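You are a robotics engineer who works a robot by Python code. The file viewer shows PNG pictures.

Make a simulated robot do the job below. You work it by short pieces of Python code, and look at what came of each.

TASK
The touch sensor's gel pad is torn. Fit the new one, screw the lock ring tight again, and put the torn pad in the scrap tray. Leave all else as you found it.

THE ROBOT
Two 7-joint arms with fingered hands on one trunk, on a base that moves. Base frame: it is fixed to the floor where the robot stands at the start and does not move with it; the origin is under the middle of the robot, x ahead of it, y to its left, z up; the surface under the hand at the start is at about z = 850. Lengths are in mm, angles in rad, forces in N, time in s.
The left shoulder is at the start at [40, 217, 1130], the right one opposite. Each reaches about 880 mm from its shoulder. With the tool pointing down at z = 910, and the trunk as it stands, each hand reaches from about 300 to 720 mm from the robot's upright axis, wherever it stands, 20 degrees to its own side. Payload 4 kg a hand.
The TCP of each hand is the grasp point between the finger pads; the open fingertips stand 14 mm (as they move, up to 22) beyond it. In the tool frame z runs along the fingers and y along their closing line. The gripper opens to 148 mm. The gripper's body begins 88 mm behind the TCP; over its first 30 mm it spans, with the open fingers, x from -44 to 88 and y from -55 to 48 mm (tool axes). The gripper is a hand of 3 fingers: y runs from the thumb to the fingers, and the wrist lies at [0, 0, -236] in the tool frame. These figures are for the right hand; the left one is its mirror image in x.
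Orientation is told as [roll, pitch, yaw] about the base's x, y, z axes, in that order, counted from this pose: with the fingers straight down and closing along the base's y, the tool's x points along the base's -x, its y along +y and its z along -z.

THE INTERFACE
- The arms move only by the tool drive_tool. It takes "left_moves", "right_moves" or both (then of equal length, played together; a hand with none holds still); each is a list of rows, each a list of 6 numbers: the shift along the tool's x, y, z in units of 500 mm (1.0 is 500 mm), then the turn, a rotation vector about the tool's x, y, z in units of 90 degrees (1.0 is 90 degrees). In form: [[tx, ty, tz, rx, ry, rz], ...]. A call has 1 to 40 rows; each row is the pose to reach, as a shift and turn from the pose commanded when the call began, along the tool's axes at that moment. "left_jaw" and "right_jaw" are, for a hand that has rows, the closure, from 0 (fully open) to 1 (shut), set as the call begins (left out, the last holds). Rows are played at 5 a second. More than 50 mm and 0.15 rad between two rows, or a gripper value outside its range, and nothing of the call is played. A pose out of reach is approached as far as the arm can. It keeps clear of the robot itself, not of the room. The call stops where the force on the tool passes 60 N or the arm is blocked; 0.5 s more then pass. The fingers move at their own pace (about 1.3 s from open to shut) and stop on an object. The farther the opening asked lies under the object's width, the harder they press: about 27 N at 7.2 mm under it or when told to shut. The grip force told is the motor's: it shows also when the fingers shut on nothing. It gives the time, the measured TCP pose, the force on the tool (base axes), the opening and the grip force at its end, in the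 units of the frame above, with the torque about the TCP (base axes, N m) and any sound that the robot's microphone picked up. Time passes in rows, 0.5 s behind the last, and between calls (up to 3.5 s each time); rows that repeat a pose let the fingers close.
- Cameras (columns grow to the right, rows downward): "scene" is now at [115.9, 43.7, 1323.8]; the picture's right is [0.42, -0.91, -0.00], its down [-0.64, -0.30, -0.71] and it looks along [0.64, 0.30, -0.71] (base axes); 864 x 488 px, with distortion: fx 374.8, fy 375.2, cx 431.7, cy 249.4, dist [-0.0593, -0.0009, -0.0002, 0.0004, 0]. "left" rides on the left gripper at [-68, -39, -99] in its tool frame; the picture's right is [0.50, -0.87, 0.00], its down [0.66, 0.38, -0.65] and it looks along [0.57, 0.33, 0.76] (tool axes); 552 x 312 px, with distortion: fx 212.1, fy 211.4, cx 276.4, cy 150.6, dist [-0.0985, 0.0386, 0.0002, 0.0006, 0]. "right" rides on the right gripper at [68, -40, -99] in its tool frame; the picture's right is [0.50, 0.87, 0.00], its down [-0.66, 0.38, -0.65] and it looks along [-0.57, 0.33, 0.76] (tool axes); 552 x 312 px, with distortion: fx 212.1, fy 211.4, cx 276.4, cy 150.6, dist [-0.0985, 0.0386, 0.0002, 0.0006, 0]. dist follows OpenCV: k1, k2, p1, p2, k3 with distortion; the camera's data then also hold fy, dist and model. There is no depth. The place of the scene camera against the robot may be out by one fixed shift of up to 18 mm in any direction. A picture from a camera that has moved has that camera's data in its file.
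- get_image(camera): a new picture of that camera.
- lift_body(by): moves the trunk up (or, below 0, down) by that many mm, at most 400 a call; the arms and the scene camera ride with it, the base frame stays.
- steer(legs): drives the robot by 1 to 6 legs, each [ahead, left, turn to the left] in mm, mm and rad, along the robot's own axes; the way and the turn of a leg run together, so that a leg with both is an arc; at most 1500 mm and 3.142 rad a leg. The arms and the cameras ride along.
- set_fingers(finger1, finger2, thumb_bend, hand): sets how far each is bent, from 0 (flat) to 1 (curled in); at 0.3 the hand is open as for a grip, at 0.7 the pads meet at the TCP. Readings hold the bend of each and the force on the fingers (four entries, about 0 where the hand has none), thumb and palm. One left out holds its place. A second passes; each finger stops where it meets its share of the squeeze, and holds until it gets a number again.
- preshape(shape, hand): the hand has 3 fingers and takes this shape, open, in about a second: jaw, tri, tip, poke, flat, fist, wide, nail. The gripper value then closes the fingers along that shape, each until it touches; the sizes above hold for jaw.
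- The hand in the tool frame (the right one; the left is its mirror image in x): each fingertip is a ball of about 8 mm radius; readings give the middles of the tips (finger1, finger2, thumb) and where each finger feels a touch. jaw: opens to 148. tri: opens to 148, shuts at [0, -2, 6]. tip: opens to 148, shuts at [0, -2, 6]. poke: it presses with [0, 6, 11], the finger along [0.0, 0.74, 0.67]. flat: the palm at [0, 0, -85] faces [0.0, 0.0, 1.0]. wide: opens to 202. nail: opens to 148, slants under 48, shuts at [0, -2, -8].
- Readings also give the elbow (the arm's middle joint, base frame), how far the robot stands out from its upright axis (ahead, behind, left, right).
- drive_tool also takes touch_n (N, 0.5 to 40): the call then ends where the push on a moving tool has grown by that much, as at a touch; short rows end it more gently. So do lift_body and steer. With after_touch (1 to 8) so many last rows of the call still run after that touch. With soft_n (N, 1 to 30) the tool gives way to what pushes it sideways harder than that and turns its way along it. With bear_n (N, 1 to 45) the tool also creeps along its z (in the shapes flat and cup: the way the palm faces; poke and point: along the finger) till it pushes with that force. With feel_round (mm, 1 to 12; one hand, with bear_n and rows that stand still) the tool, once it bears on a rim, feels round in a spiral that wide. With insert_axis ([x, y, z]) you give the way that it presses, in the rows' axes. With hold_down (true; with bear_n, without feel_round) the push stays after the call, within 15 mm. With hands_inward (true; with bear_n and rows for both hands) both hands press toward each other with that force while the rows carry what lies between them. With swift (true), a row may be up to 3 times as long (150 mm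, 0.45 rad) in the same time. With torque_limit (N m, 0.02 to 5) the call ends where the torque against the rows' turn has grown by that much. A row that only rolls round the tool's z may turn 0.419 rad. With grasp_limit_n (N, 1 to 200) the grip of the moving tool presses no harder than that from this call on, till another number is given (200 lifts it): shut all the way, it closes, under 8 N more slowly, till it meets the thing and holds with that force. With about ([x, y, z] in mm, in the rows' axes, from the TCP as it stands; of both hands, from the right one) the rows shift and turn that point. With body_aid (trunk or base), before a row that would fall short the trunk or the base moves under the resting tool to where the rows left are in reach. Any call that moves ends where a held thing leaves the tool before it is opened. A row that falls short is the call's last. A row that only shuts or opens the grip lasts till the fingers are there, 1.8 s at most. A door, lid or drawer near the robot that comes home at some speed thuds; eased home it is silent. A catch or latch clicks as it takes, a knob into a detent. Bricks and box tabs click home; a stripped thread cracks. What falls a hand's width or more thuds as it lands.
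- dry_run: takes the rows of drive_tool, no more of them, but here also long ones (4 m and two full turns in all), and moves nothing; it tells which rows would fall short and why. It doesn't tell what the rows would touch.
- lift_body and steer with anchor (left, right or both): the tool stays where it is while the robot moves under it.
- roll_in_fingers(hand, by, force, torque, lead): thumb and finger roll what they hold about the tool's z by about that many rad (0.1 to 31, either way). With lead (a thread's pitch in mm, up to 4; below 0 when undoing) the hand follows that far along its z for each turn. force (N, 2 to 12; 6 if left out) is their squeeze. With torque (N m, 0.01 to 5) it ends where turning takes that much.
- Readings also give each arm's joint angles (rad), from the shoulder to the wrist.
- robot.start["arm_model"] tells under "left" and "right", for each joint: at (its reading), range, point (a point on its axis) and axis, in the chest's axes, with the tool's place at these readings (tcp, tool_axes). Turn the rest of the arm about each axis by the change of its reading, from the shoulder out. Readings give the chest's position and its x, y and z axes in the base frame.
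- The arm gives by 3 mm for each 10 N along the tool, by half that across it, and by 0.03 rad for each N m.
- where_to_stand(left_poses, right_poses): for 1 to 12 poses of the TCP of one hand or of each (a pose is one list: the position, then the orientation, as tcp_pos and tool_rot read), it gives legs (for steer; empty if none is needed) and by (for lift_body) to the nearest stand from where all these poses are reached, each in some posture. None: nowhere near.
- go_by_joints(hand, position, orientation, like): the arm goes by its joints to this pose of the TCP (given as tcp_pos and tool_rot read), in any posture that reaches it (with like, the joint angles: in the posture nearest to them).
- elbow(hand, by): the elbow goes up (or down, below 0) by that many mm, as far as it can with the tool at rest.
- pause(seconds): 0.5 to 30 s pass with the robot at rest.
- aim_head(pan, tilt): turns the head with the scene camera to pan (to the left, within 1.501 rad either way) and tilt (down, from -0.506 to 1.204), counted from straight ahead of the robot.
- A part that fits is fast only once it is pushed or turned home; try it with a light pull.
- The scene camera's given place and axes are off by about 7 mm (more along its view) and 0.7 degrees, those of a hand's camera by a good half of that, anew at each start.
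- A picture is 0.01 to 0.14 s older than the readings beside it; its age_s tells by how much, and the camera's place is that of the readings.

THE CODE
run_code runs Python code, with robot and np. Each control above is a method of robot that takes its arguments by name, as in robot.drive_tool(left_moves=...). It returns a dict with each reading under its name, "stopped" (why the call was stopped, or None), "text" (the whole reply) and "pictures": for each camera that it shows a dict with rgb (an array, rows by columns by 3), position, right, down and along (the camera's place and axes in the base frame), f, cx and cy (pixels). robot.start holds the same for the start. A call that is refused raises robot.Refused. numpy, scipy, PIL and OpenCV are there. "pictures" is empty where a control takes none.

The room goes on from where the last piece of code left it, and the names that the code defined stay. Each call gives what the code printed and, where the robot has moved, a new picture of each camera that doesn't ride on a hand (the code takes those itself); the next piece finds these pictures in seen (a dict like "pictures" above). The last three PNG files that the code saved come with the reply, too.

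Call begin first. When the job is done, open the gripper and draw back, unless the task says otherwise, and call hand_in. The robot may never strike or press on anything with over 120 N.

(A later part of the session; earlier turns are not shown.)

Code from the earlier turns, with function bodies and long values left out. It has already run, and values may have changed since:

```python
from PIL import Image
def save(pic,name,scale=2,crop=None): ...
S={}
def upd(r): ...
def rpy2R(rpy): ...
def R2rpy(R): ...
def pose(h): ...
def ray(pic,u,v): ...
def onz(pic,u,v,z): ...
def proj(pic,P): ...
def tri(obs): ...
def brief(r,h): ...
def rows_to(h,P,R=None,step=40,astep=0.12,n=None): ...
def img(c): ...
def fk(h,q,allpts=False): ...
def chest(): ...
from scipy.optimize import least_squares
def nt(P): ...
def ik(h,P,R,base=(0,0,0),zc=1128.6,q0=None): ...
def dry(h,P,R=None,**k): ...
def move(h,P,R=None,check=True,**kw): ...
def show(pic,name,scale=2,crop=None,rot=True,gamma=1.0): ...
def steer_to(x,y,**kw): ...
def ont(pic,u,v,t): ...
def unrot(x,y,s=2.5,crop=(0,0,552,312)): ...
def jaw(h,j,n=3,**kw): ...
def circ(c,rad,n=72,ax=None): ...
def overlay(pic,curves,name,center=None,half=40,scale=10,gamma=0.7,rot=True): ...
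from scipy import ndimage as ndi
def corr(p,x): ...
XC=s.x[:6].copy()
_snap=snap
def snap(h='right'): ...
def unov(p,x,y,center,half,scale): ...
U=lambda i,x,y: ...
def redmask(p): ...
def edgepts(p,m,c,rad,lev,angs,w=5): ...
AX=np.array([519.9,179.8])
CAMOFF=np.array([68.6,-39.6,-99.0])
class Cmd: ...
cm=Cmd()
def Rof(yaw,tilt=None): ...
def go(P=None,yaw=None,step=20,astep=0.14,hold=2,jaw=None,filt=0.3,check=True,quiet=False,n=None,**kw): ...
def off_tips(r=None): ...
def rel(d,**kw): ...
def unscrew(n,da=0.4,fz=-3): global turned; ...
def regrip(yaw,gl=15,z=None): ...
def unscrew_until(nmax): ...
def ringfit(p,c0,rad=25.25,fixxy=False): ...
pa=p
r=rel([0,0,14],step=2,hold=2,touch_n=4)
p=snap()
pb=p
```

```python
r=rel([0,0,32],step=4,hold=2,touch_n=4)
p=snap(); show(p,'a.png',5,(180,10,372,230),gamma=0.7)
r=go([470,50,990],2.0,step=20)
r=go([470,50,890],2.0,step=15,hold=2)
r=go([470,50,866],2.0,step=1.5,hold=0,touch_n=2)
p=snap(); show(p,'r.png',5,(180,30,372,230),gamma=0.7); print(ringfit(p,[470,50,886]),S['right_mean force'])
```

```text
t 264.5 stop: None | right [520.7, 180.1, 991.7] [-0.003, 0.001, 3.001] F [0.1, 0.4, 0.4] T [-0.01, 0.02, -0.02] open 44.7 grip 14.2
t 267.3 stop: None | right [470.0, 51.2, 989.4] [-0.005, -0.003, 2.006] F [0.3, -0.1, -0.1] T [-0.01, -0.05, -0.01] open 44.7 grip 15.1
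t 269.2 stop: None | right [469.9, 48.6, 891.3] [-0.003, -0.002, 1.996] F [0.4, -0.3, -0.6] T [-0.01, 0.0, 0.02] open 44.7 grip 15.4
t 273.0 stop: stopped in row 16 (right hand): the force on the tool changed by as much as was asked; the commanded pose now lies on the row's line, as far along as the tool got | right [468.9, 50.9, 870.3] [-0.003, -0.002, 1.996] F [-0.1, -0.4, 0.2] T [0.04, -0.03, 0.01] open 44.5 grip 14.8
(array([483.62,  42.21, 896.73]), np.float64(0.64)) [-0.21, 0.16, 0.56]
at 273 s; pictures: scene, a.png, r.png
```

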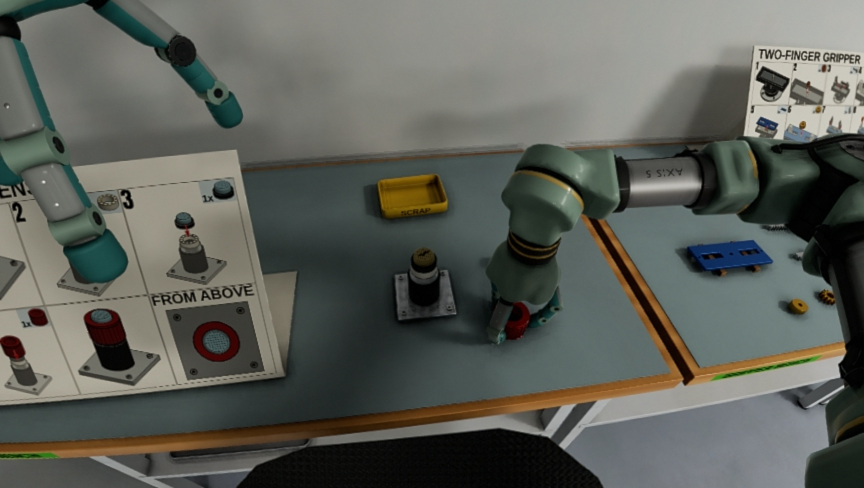

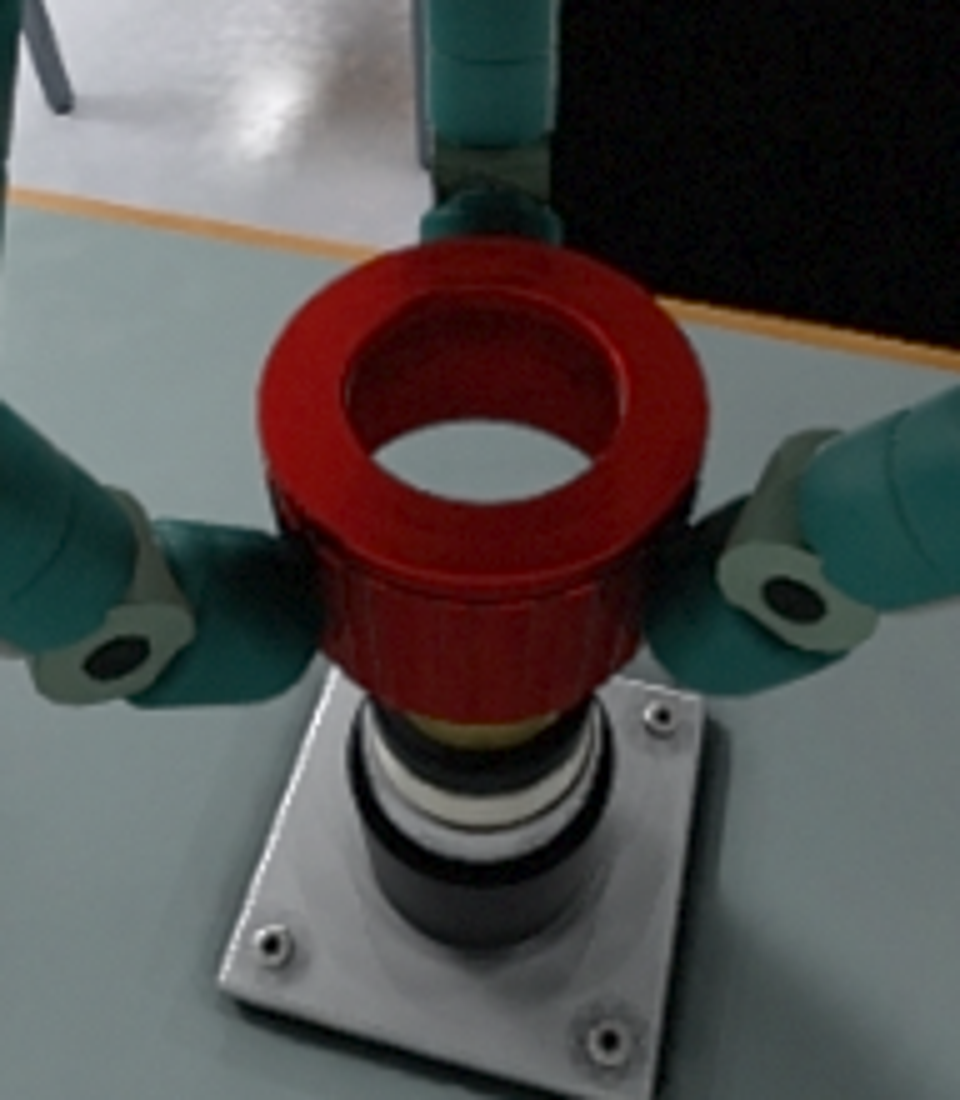

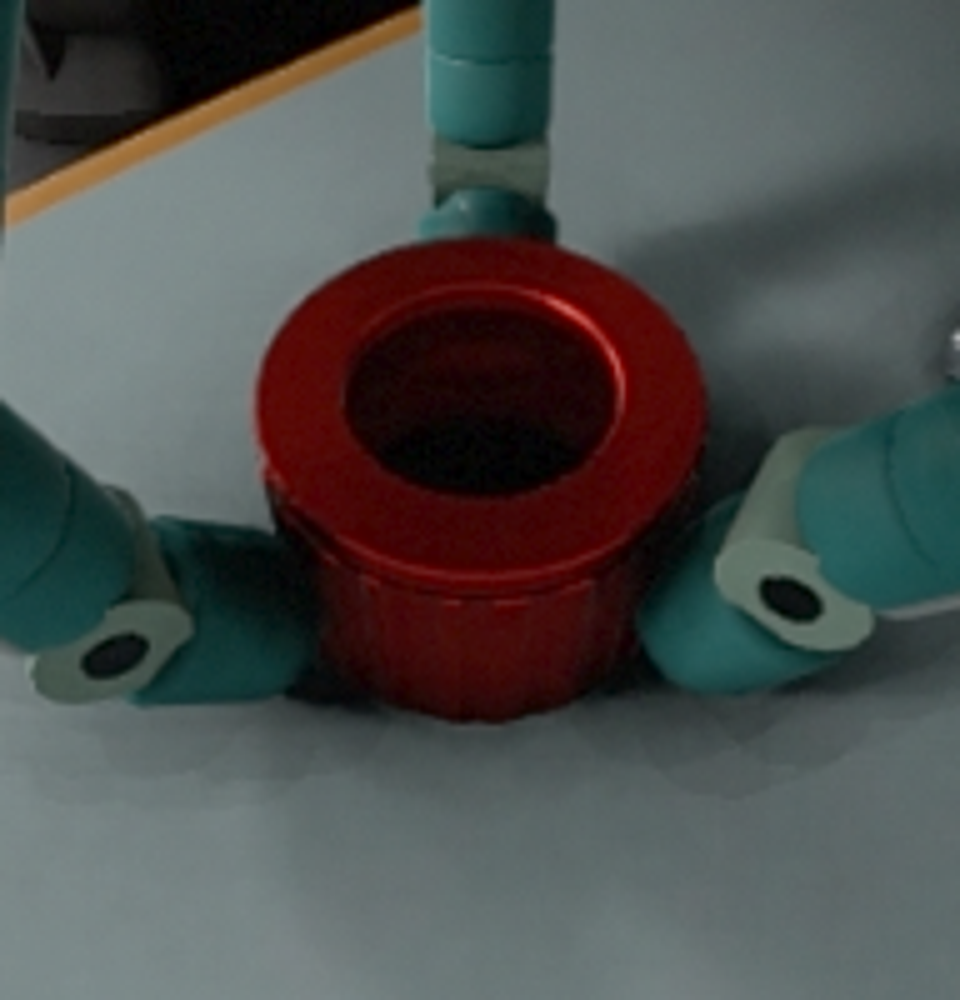

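```python
print(ringfit(p,[469,50,880]))
r=jaw('right',0.55,n=5)
p=snap(); RING,_=ringfit(p,[469,50,880]); print(RING,_)
r=go([470,50,920],2.0,step=10,hold=0)
r=go([470,50,985],2.0,step=25,hold=0)
sv2=[]
for yaw in (3.6,2.0,0.4):
    d=np.array([np.cos(yaw+0.52),np.sin(yaw+0.52)])
    r=go([*AX,985],yaw,hold=0) if not sv2 else None
    r=go([*(AX-d*12),968],yaw,hold=3); sv2.append(snap())
cs=[circ([*AX,945.5],13),circ([*AX,935],19),circ([*AX,926],19),circ([*AX,917],19),circ([*AX,917],21),circ([*AX,906],24)]
ims=[overlay(p,cs,None,half=48,scale=6,center=[*AX,925]) for p in sv2]
ims2=[overlay(p,[],None,half=48,scale=6,center=[*AX,925]) for p in sv2]
Image.fromarray(np.vstack([np.hstack(ims),np.hstack(ims2)])).save('a.png')
```

```text
(array([466.43,  49.34, 879.29]), np.float64(0.09))
0.55 open 66.3 grip 0.0 [[35.0, 20.1, 5.3], [-35.8, 19.8, 5.4], [0.2, -40.6, 5.6]] [0.52, 0.52, 0.52] [0.0, 0.0, 0.0, 0.1, 0.1, 0.1] None
[466.36  49.27 879.25] 0.09
t 277.4 stop: None | right [468.9, 51.6, 919.2] [-0.006, -0.004, 2.006] F [0.1, 0.6, 0.0] T [-0.04, -0.01, -0.03] open 66.3 grip 0.0
t 278.4 stop: None | right [468.5, 50.5, 986.4] [-0.006, -0.006, 2.006] F [-0.4, -0.5, 0.2] T [0.0, -0.04, 0.01] open 66.3 grip 0.0
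t 281.3 stop: None | right [519.7, 181.2, 982.9] [0.0, -0.001, -2.681] F [0.7, -0.2, -0.3] T [-0.04, -0.03, 0.03] open 66.3 grip 0.1
t 282.5 stop: None | right [523.9, 189.1, 966.9] [0.002, 0.003, -2.682] F [-1.0, 0.1, 1.0] T [-0.01, 0.0, 0.0] open 66.3 grip 0.1
t 286.2 stop: None | right [528.6, 173.4, 969.0] [0.002, 0.0, 1.999] F [0.2, 0.0, 0.4] T [0.0, 0.0, 0.03] open 66.3 grip 0.1
t 289.7 stop: None | right [512.9, 169.1, 968.4] [-0.001, -0.002, 0.397] F [1.1, 0.4, -0.5] T [0.01, -0.02, -0.01] open 66.3 grip 0.0
at 290 s; pictures: scene, a.png
```

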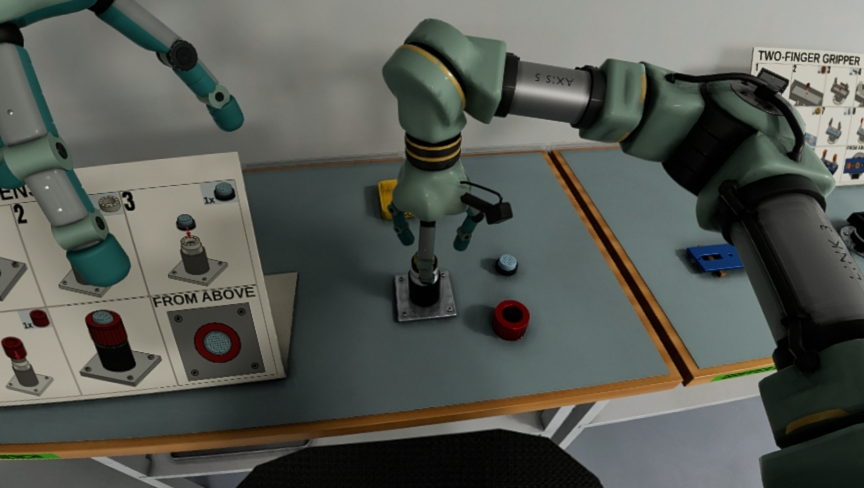

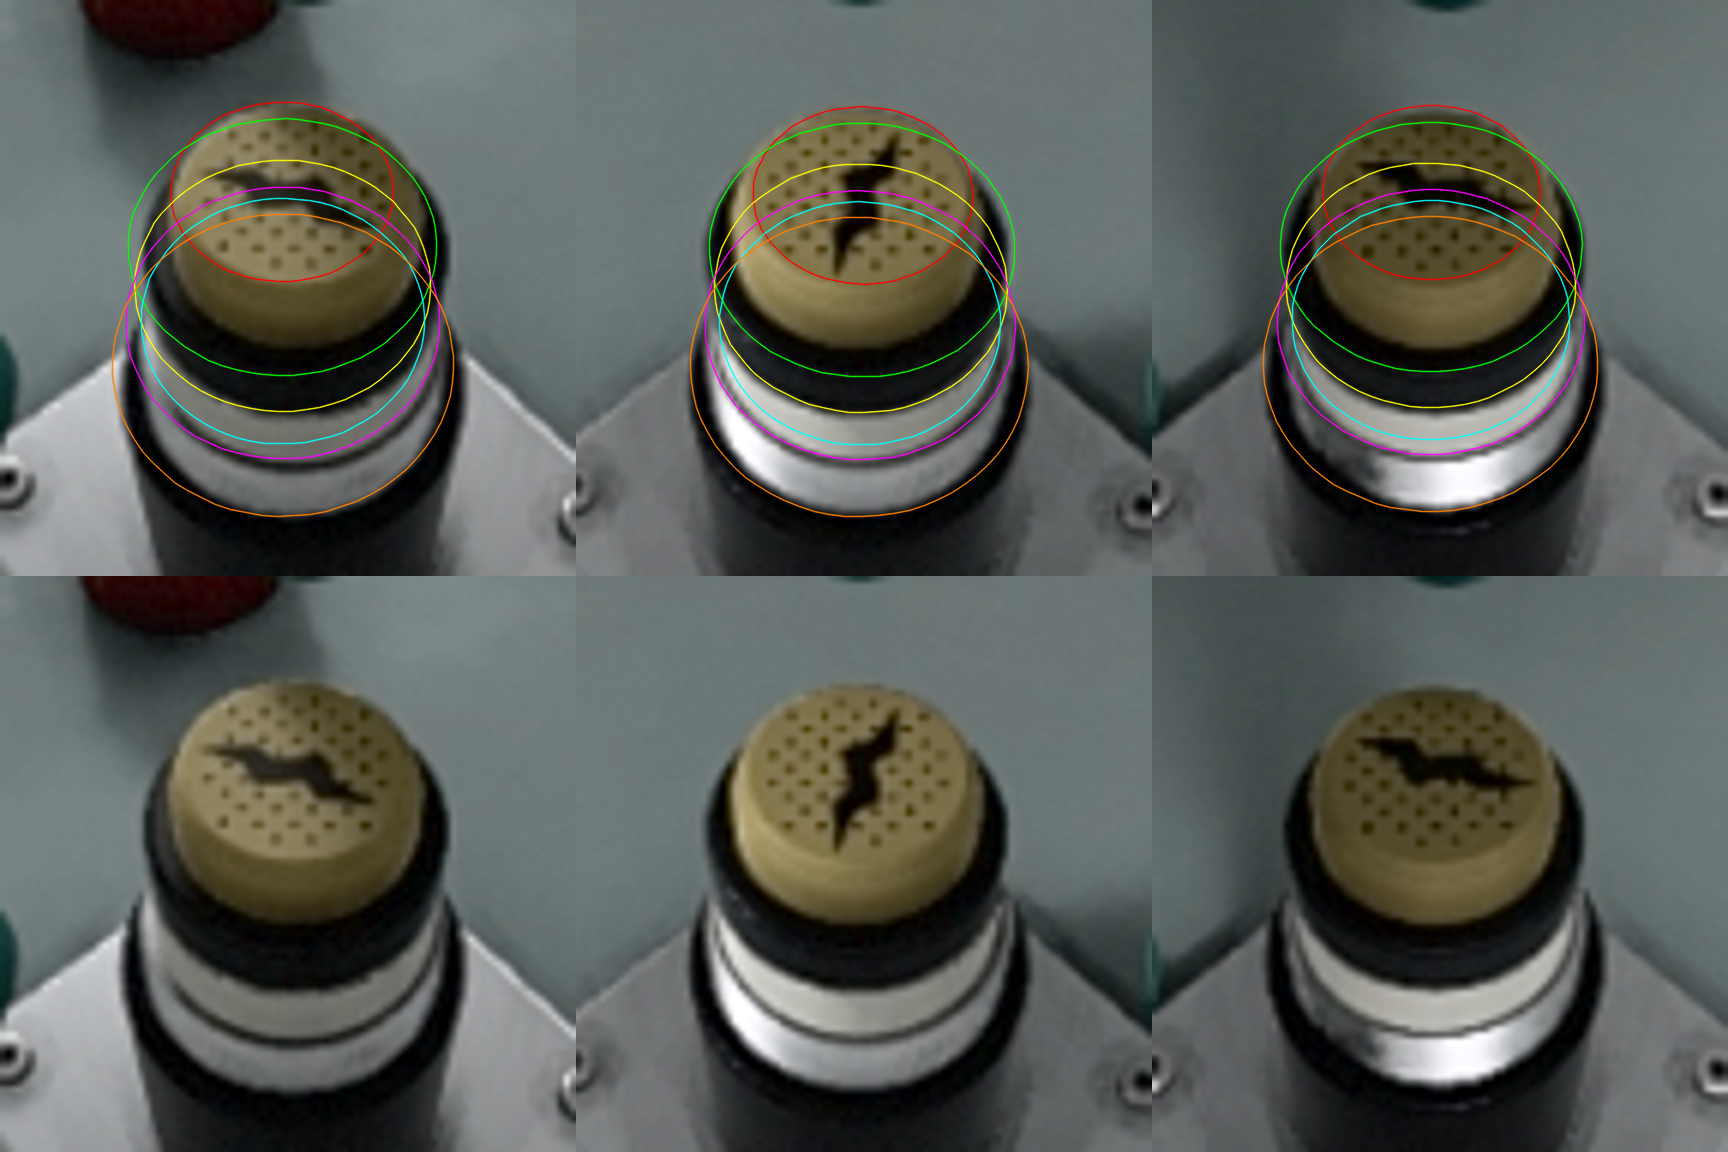

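```python
def servo(P,yaw=None,tol=0.7,n=3,**kw):
    # bring the measured TCP (mean of pose reading and camera place) to P
    P=np.array(P,float)
    for i in range(n):
        p=_snap('right'); m=(p['P']+p['position']-p['R']@CAMOFF)/2
        e=P-m; print('servo err',e.round(2))
        if np.linalg.norm(e)<tol: break
        go(cm.P+e*0.9,filt=0,hold=2,quiet=True,**kw)
    return m
r=go([*AX,960],2.0,hold=2)
r=go([*AX,939],2.0,step=5,hold=2,touch_n=3)
m=servo([*AX,938.7])
r=jaw('right',0.68,n=4)
p=snap(); show(p,'a.png',5,(180,50,372,230),gamma=0.7)
r=jaw('right',1.0,n=10,grasp_limit_n=6); print(off_tips(),r['right_touch'],r['right_mean force'],r['right_tcp_pos'])
pold=snap(); show(pold,'r.png',5,(180,50,372,230),gamma=0.7)
```

```text
t 293.1 stop: None | right [520.7, 179.9, 959.6] [-0.002, 0.0, 2.0] F [0.1, 0.4, -1.4] T [0.0, 0.05, 0.02] open 66.3 grip 0.0
t 294.7 stop: None | right [519.9, 179.4, 937.7] [-0.002, 0.0, 1.996] F [0.3, 0.3, 0.2] T [-0.01, 0.03, 0.03] open 66.3 grip 0.1
servo err [ 0.5  -0.27  1.14]
servo err [ 0.2  -0.07 -2.01]
servo err [-0.95 -0.42  0.59]
0.68 open 47.7 grip 0.1 [[27.3, 16.5, 6.3], [-26.7, 15.9, 6.6], [0.2, -31.4, 6.0]] [0.57, 0.57, 0.57] [0.0, 0.1, 0.0, 0.0, 0.1, 0.1] None
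1.0 open 33.8 grip 6.0 [[21.0, 12.2, 6.4], [-22.4, 12.9, 4.7], [-0.5, -23.9, 5.3]] [0.61, 0.61, 0.61] [4.9, 5.2, 0.0, 0.0, 5.1, 0.0] None
[-1.08093409  0.50072021] [[16.0, 10.4, 6.4], [-17.1, 9.7, 4.7], [-0.6, -18.2, 6.3]] [0.12, 0.0, 0.11] [520.0, 179.4, 938.4]
at 304 s; pictures: scene, a.png, r.png
```

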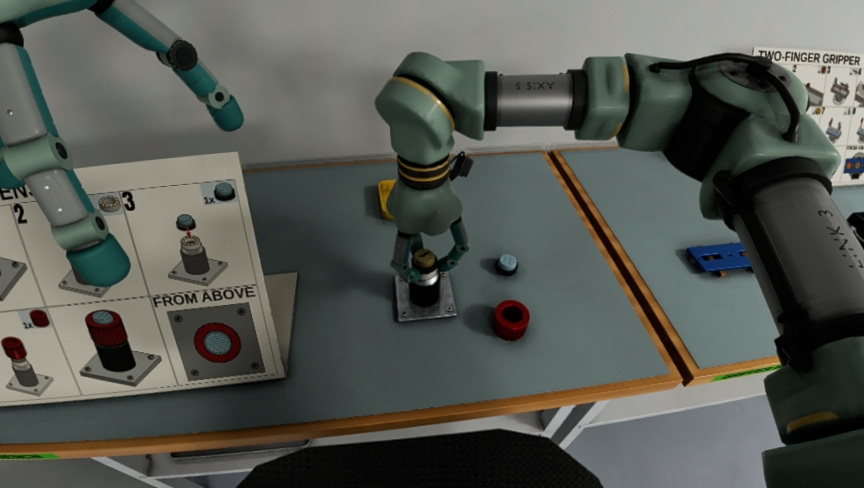

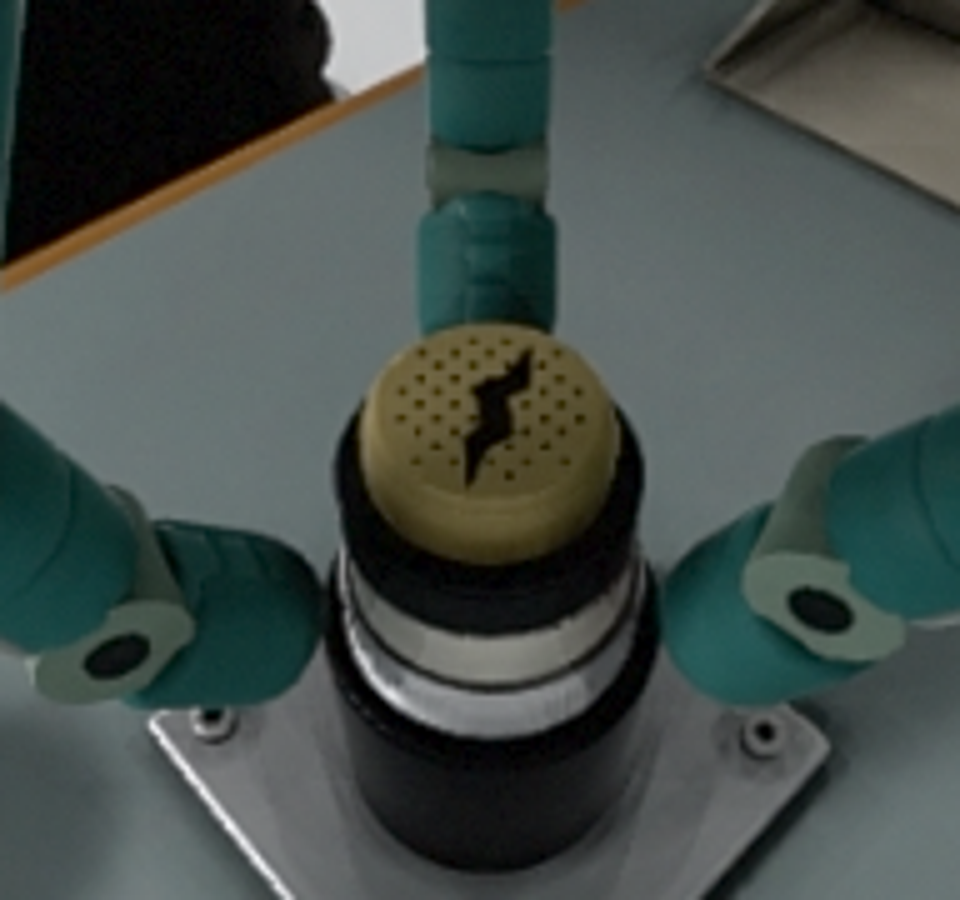

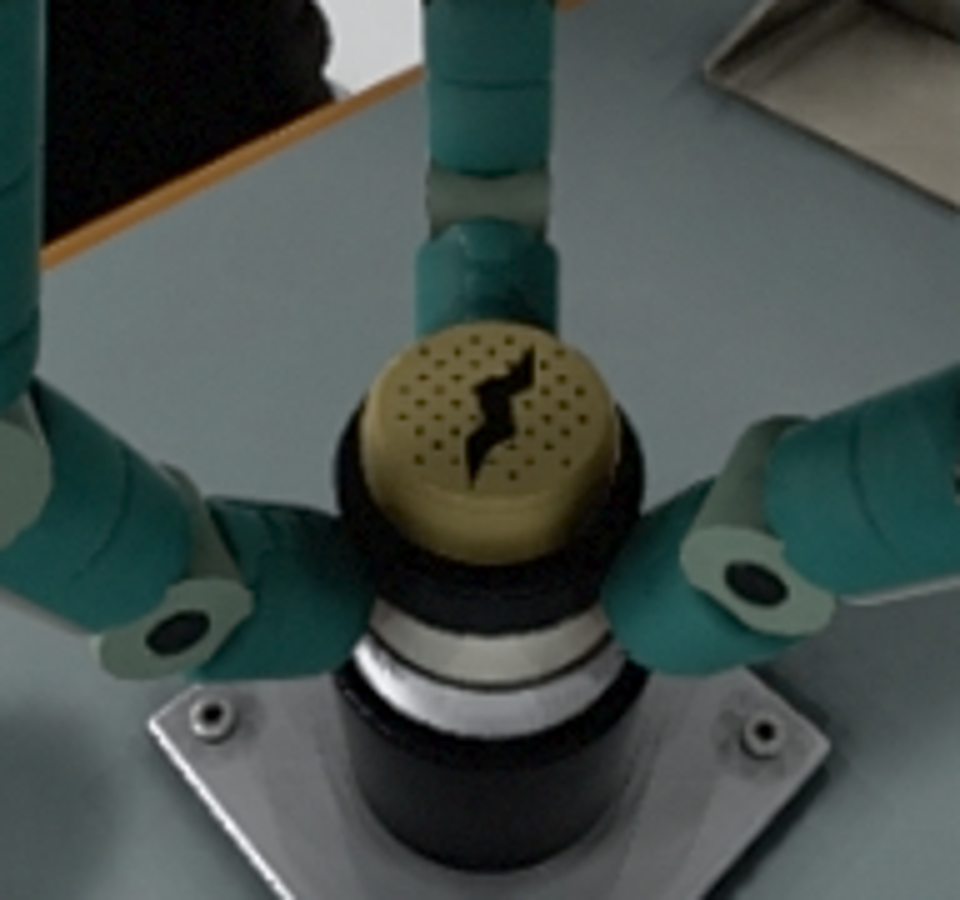

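```python
cmd_old=cm.P.copy(); print(cmd_old)
r=rel([0,0,8],step=1.5,hold=2,touch_n=4); print(r['right_mean force'])
p=snap(); show(p,'a.png',5,(180,50,372,230),gamma=0.7)
r=rel([0,0,14],step=3,hold=2,touch_n=4); print(r['right_mean force'])
p=snap(); show(p,'r.png',5,(180,50,372,230),gamma=0.7)
```

```text
[519.66325569 178.99876325 938.35665263]
t 305.3 stop: None | right [520.3, 179.7, 947.8] [-0.002, 0.0, 1.996] F [-0.3, -0.6, -0.5] T [0.02, 0.02, 0.04] open 33.8 grip 6.3
[0.15, 0.06, -0.22]
t 307.4 stop: None | right [520.2, 178.6, 961.3] [-0.002, 0.0, 1.996] F [-0.6, -0.5, -0.2] T [0.03, -0.04, 0.02] open 34.4 grip 5.8
[-0.49, -0.11, -0.55]
at 308 s; pictures: scene, a.png, r.png
```

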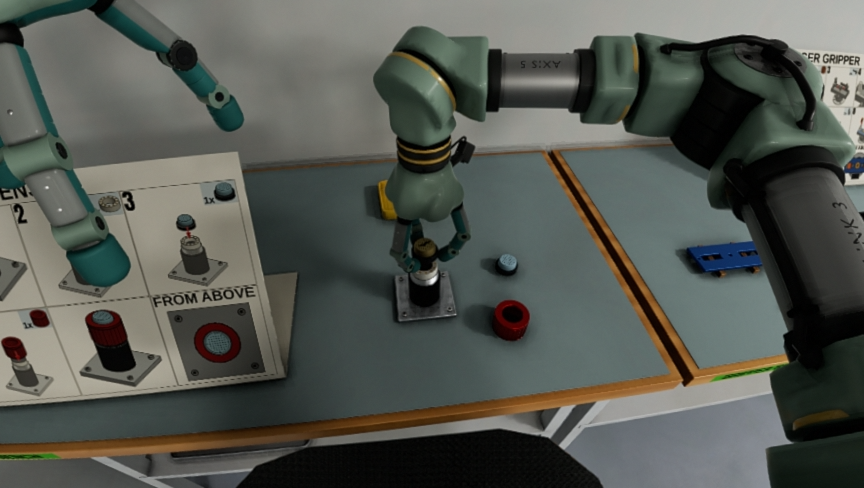

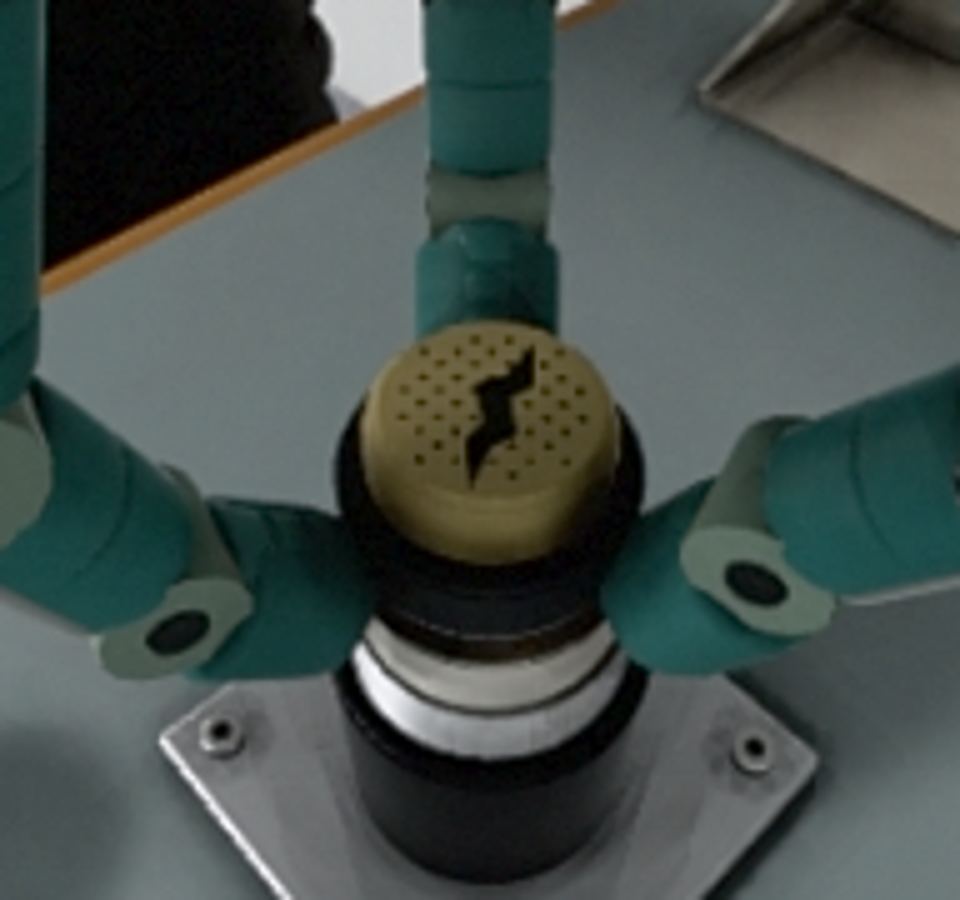

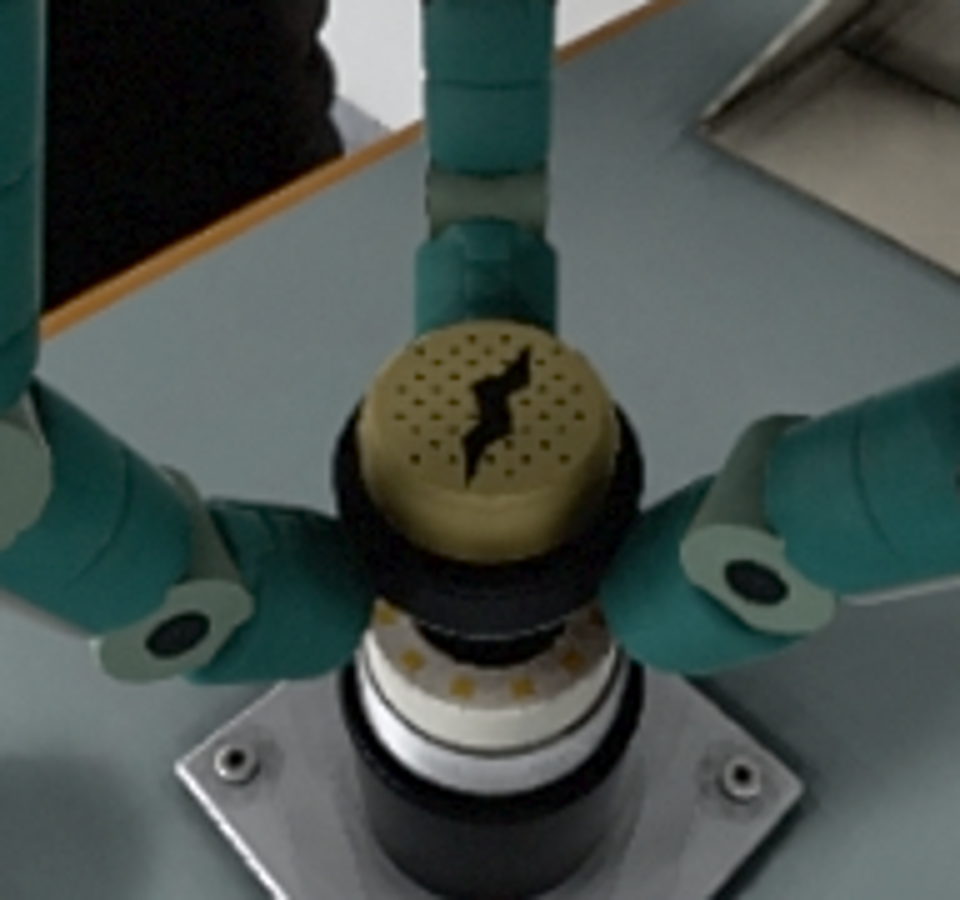

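```python
r=rel([0,0,20],step=10,hold=0)
r=go([645,120,975],1.0,step=25,hold=0)
r=go([645,120,880],1.0,step=20,hold=2)
r=go([645,120,860],1.0,step=1.5,hold=0,touch_n=2)
r=jaw('right',0.6,n=5)
pt=snap(); show(pt,'a.png',5,(180,50,372,230),gamma=0.7)
r=go([645,120,905],1.0,step=10,hold=0)
r=go([640,120,975],1.0,step=25,hold=0)
sv3=[]
for yaw in (3.6,2.0,0.4):
    d=np.array([np.cos(yaw+0.52),np.sin(yaw+0.52)])
    r=go([*AX,975],yaw,hold=0) if not sv3 else None
    r=go([*(AX-d*0),950],yaw,hold=3); sv3.append(snap())
cs=[circ([*AX,926],18.5),circ([*AX,926],11),circ([*AX,917],21.3)]
ims=[overlay(p,cs,None,half=48,scale=6,center=[*AX,920]) for p in sv3]
ims2=[overlay(p,[],None,half=48,scale=6,center=[*AX,920]) for p in sv3]
Image.fromarray(np.vstack([np.hstack(ims),np.hstack(ims2)])).save('r.png')
```

```text
t 308.9 stop: None | right [519.4, 180.7, 982.1] [-0.002, 0.0, 1.996] F [0.2, 0.1, -0.6] T [-0.01, 0.01, -0.04] open 34.4 grip 6.0
t 310.9 stop: None | right [643.8, 119.7, 977.6] [0.0, -0.005, 1.001] F [-0.9, 0.2, -0.7] T [-0.01, -0.01, -0.04] open 34.7 grip 5.8
t 312.4 stop: None | right [645.3, 120.3, 880.1] [-0.001, -0.005, 1.003] F [0.1, -0.2, -0.3] T [0.02, -0.02, -0.02] open 34.7 grip 6.0
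t 315.5 stop: stopped in row 13 (right hand): the force on the tool changed by as much as was asked; the commanded pose now lies on the row's line, as far along as the tool got | right [644.3, 120.0, 865.5] [-0.001, -0.005, 1.003] F [0.7, -0.8, 1.0] T [-0.01, 0.05, 0.03] open 34.5 grip 6.4
0.6 open 60.0 grip 0.0 [[33.1, 18.4, 6.0], [-31.7, 18.7, 5.5], [0.3, -38.0, 5.3]] [0.53, 0.54, 0.54] [2.1, 0.0, 0.0, 0.0, 0.1, 0.0] None
t 319.6 stop: None | right [644.6, 120.6, 905.3] [-0.002, -0.008, 0.997] F [0.7, 0.0, 0.6] T [-0.04, 0.0, 0.0] open 58.8 grip 0.1
t 320.6 stop: None | right [641.0, 117.5, 974.4] [-0.002, -0.006, 0.995] F [-1.2, 0.3, -0.2] T [0.0, -0.01, -0.01] open 58.8 grip 0.1
t 324.9 stop: None | right [519.1, 179.5, 974.7] [0.001, 0.004, -2.682] F [-0.3, 0.0, 0.3] T [0.02, -0.03, 0.01] open 58.8 grip 0.1
t 326.0 stop: None | right [519.9, 182.6, 952.0] [0.001, 0.002, -2.684] F [-0.8, -0.2, 0.4] T [0.01, 0.02, 0.02] open 58.8 grip 0.1
t 329.6 stop: None | right [520.0, 180.6, 949.7] [-0.006, 0.002, 2.004] F [0.5, 0.1, 0.5] T [0.0, 0.0, 0.0] open 58.8 grip 0.0
t 333.2 stop: None | right [520.0, 179.0, 950.3] [-0.001, -0.004, 0.404] F [-0.1, -0.1, 0.1] T [0.0, 0.03, -0.01] open 58.8 grip 0.0
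at 334 s; pictures: scene, a.png, r.png
```

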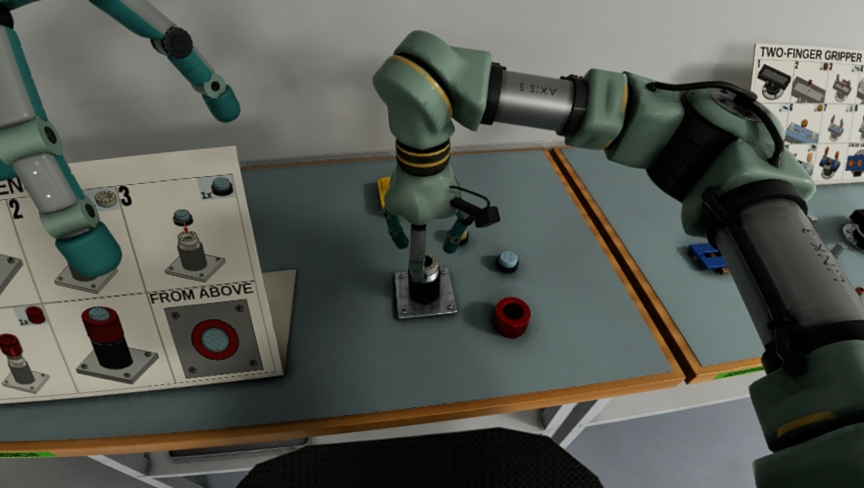

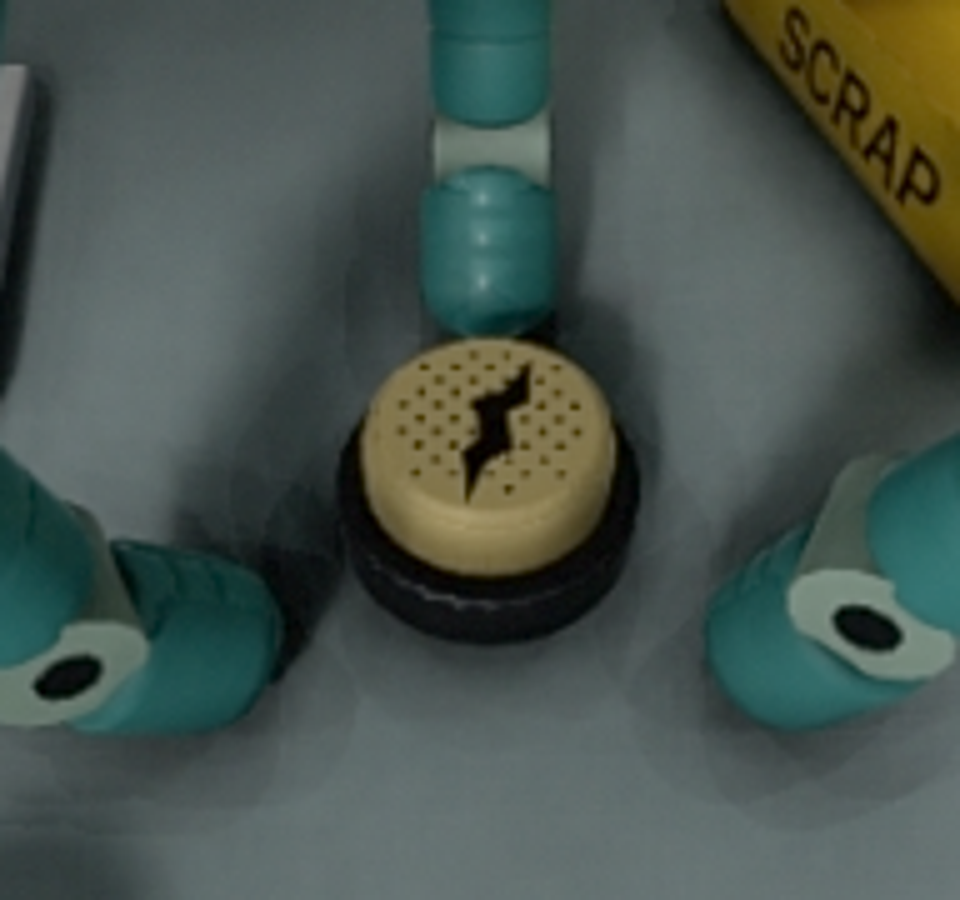

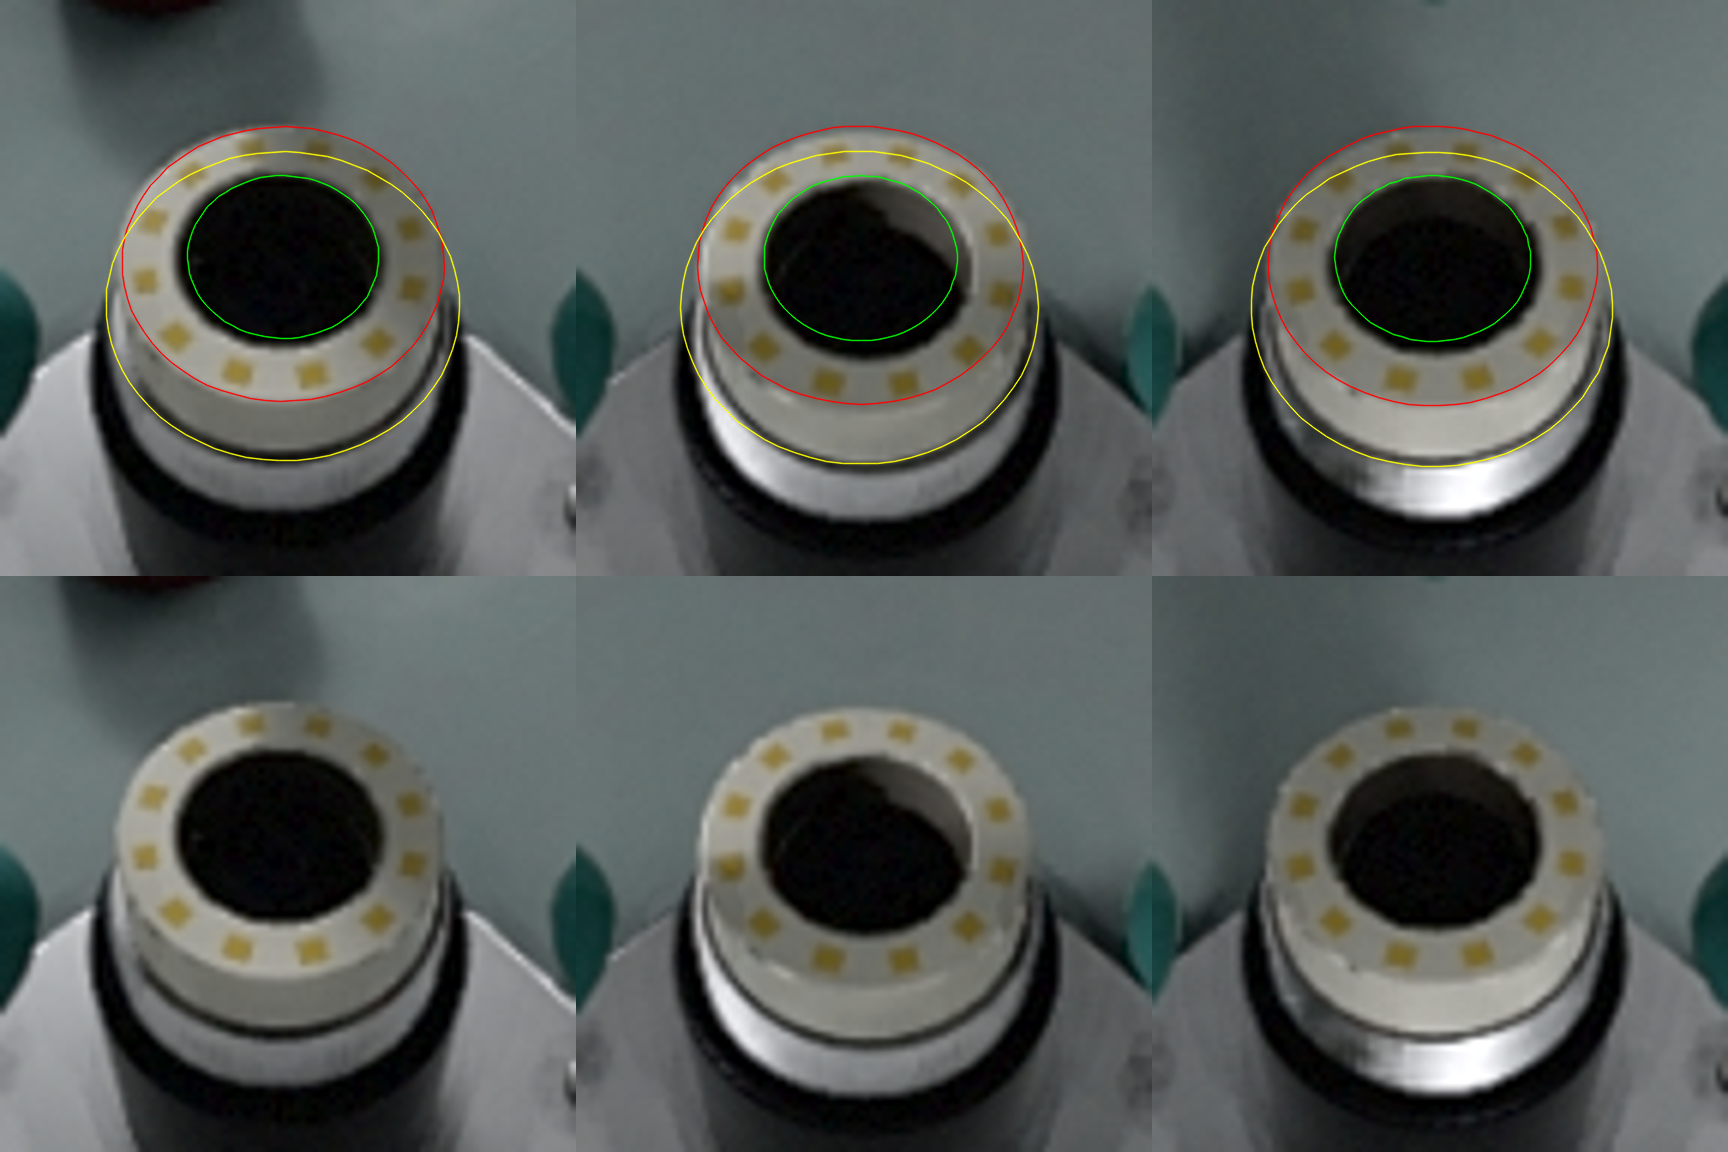

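```python
def bolt_px(p,P,w=5):
    g=p['rgb'].astype(float).mean(2); d=ndi.gaussian_filter(g,2.2)-ndi.gaussian_filter(g,0.9)
    u,v=proj(p,P)[0]; u,v=int(round(u)),int(round(v)); sub=d[v-w:v+w+1,u-w:u+w+1]
    j,i=np.unravel_index(sub.argmax(),sub.shape); u,v=u-w+i,v-w+j
    du=0.5*(d[v,u-1]-d[v,u+1])/(d[v,u-1]-2*d[v,u]+d[v,u+1]); dv=0.5*(d[v-1,u]-d[v+1,u])/(d[v-1,u]-2*d[v,u]+d[v+1,u])
    return np.array([u+du,v+dv]),sub.max()
C_=(180,50,372,230)
b1=onz(pold,*unrot(212,714,5,C_),860); b2=onz(pold,*unrot(764,738,5,C_),860); print(b1,b2,(b1+b2)/2,np.arctan2(*(b2-b1)[[1,0]])%(np.pi/2)-np.pi/4,np.linalg.norm(b2-b1))
thp=np.arctan2(*(b2-b1)[[1,0]])%(np.pi/2)-np.pi/4
ypick=2.0-(thp-1.01+np.pi/2); print(ypick)
r=go([*AX,975],ypick,hold=0)
r=go([581.2,40.6,975],ypick,hold=0)
r=go([581.2,40.6,880],ypick,hold=2)
r=go([581.2,40.6,858],ypick,step=1.5,hold=0,touch_n=2)
r=jaw('right',1.0,n=10,grasp_limit_n=6); print(off_tips(),r['right_touch'],r['right_mean force'],r['right_tcp_pos'])
pn=snap(); show(pn,'r.png',5,(180,50,372,230),gamma=0.7)
```

```text
[491.76749768 138.01433783 860.        ] [552.07557432 214.63273573 860.        ] [521.921536   176.32353678 860.        ] 0.11855873290330987 97.50611777676896
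1.3206449403017935
t 335.8 stop: None | right [519.5, 179.7, 974.6] [-0.002, -0.005, 1.319] F [-0.2, -0.3, -0.3] T [0.01, -0.04, -0.02] open 58.8 grip 0.0
t 338.3 stop: None | right [580.9, 40.3, 971.6] [-0.001, -0.005, 1.319] F [-0.5, 0.0, -0.4] T [-0.01, 0.01, 0.0] open 58.8 grip 0.1
t 340.0 stop: None | right [582.2, 42.6, 879.7] [-0.001, -0.005, 1.319] F [-0.5, -0.3, -0.3] T [0.01, -0.02, -0.02] open 58.8 grip 0.1
t 343.0 stop: stopped in row 12 (right hand): the force on the tool changed by as much as was asked; the commanded pose now lies on the row's line, as far along as the tool got | right [581.7, 41.5, 865.6] [-0.001, -0.003, 1.319] F [0.3, 0.1, -0.3] T [-0.05, 0.02, -0.02] open 59.7 grip 0.1
1.0 open 33.9 grip 5.6 [[21.7, 12.3, 6.3], [-21.4, 12.9, 4.8], [-0.1, -22.3, 6.3]] [0.6, 0.61, 0.62] [5.1, 4.8, 0.0, 0.0, 5.0, 0.1] None
[-1.71311347  0.46468249] [[17.2, 10.0, 6.7], [-15.8, 11.3, 5.4], [-0.2, -16.8, 6.1]] [0.04, -0.04, 0.43] [581.6, 41.4, 865.7]
at 347 s; pictures: scene, r.png
```

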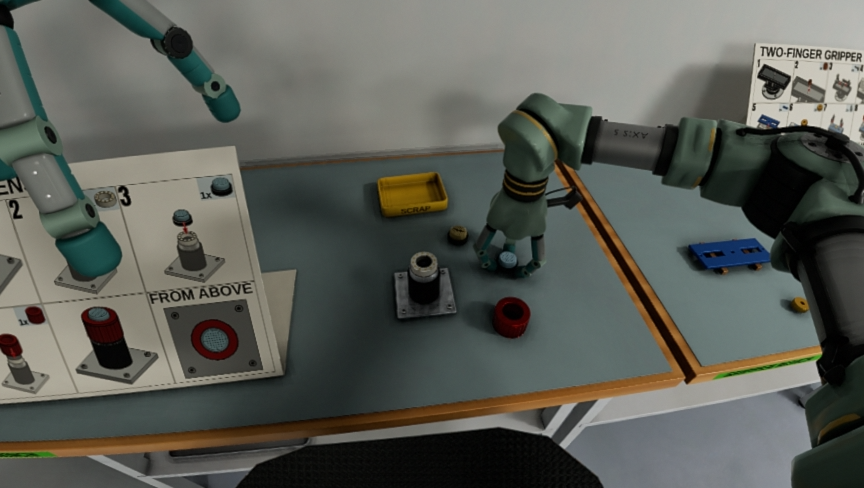

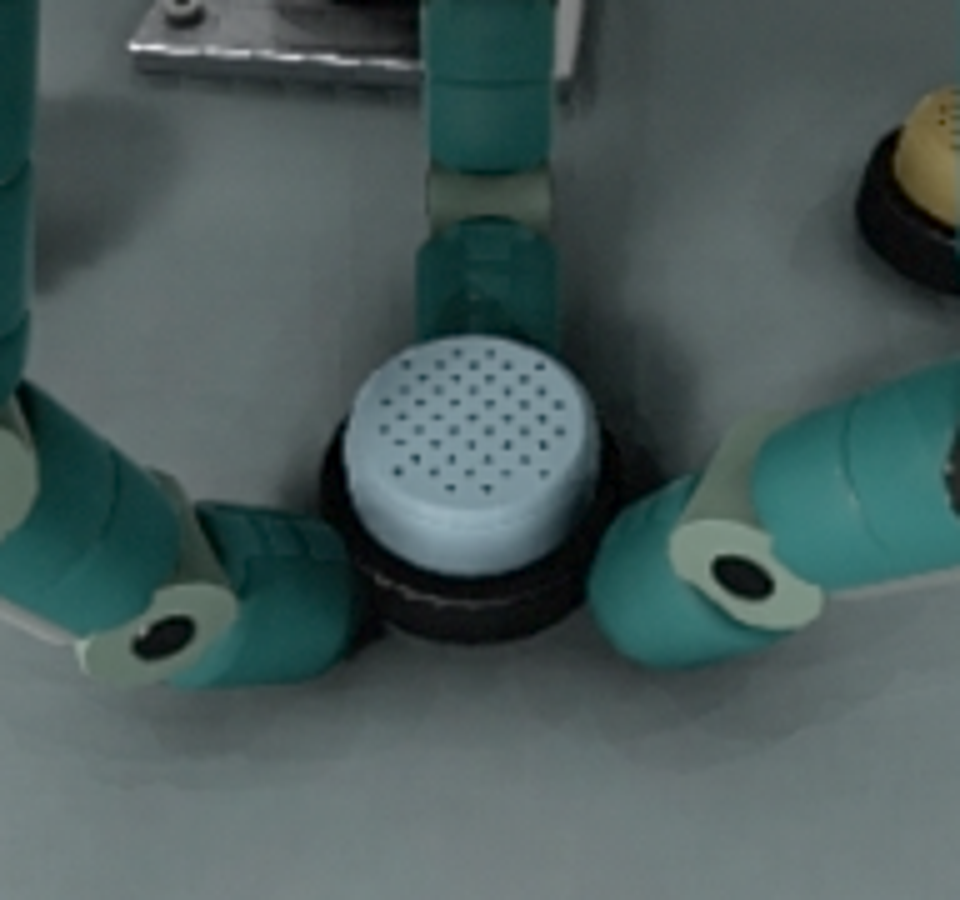

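```python
def camtcp(p):
    q=corr(p,-XC); return q['position']-p['R']@CAMOFF
pc=onz(pn,*unrot(473,419,5,C_),869.4); print(pc,camtcp(pn),pn['P'])
offt=pn['R'].T@(pc-camtcp(pn)); print('pad top in tool',offt)
r=rel([0,0,20],step=5,hold=1)
r=go([581,41,965],ypick,step=20,hold=0)
o=rpy2R([0,0,2.0])@offt
r=go([AX[0]-o[0],AX[1]-o[1],965],2.0,step=20,hold=2)
r=go([AX[0]-o[0],AX[1]-o[1],945],2.0,step=4,hold=3,touch_n=2)
p=snap(); pc=camtcp(p)+p['R']@offt; print('pad top',pc,camtcp(p),p['P'])
cs=[circ(pc,11.4),circ(pc-[0,0,19.4],19),circ([*AX,925.8],19),circ([*AX,917],21.3),circ([*AX,908.5],25.2)]
im1=overlay(p,cs,None,half=55,scale=7,center=[*AX,925]); im2=overlay(p,[],None,half=55,scale=7,center=[*AX,925])
Image.fromarray(np.hstack([im1,im2])).save('r.png')
```

```text
[579.51061403  41.83119699 869.4       ] [581.75937954  42.25834828 865.20562876] [581.6  41.5 865.6]
pad top in tool [ 0.95296428  2.06723151 -4.20125786]
t 348.1 stop: None | right [582.0, 39.3, 885.9] [-0.002, -0.005, 1.319] F [0.0, -0.2, -0.5] T [-0.02, -0.01, -0.01] open 33.9 grip 6.3
t 349.4 stop: None | right [581.8, 43.6, 966.4] [-0.002, -0.005, 1.319] F [0.2, 0.1, -0.1] T [0.0, 0.0, -0.02] open 33.7 grip 5.9
t 352.4 stop: None | right [518.9, 180.8, 964.4] [-0.003, -0.007, 1.999] F [0.1, -0.4, -0.7] T [-0.01, 0.01, 0.02] open 33.7 grip 6.7
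t 354.1 stop: None | right [521.6, 181.1, 945.3] [-0.003, -0.007, 1.999] F [-0.3, -0.6, -0.4] T [0.01, 0.02, 0.0] open 33.7 grip 5.6
pad top [520.78824603 178.45998698 950.15348007] [522.27240089 180.21722498 945.96521627] [521.6 181.  945.4]
at 355 s; pictures: scene, r.png
```

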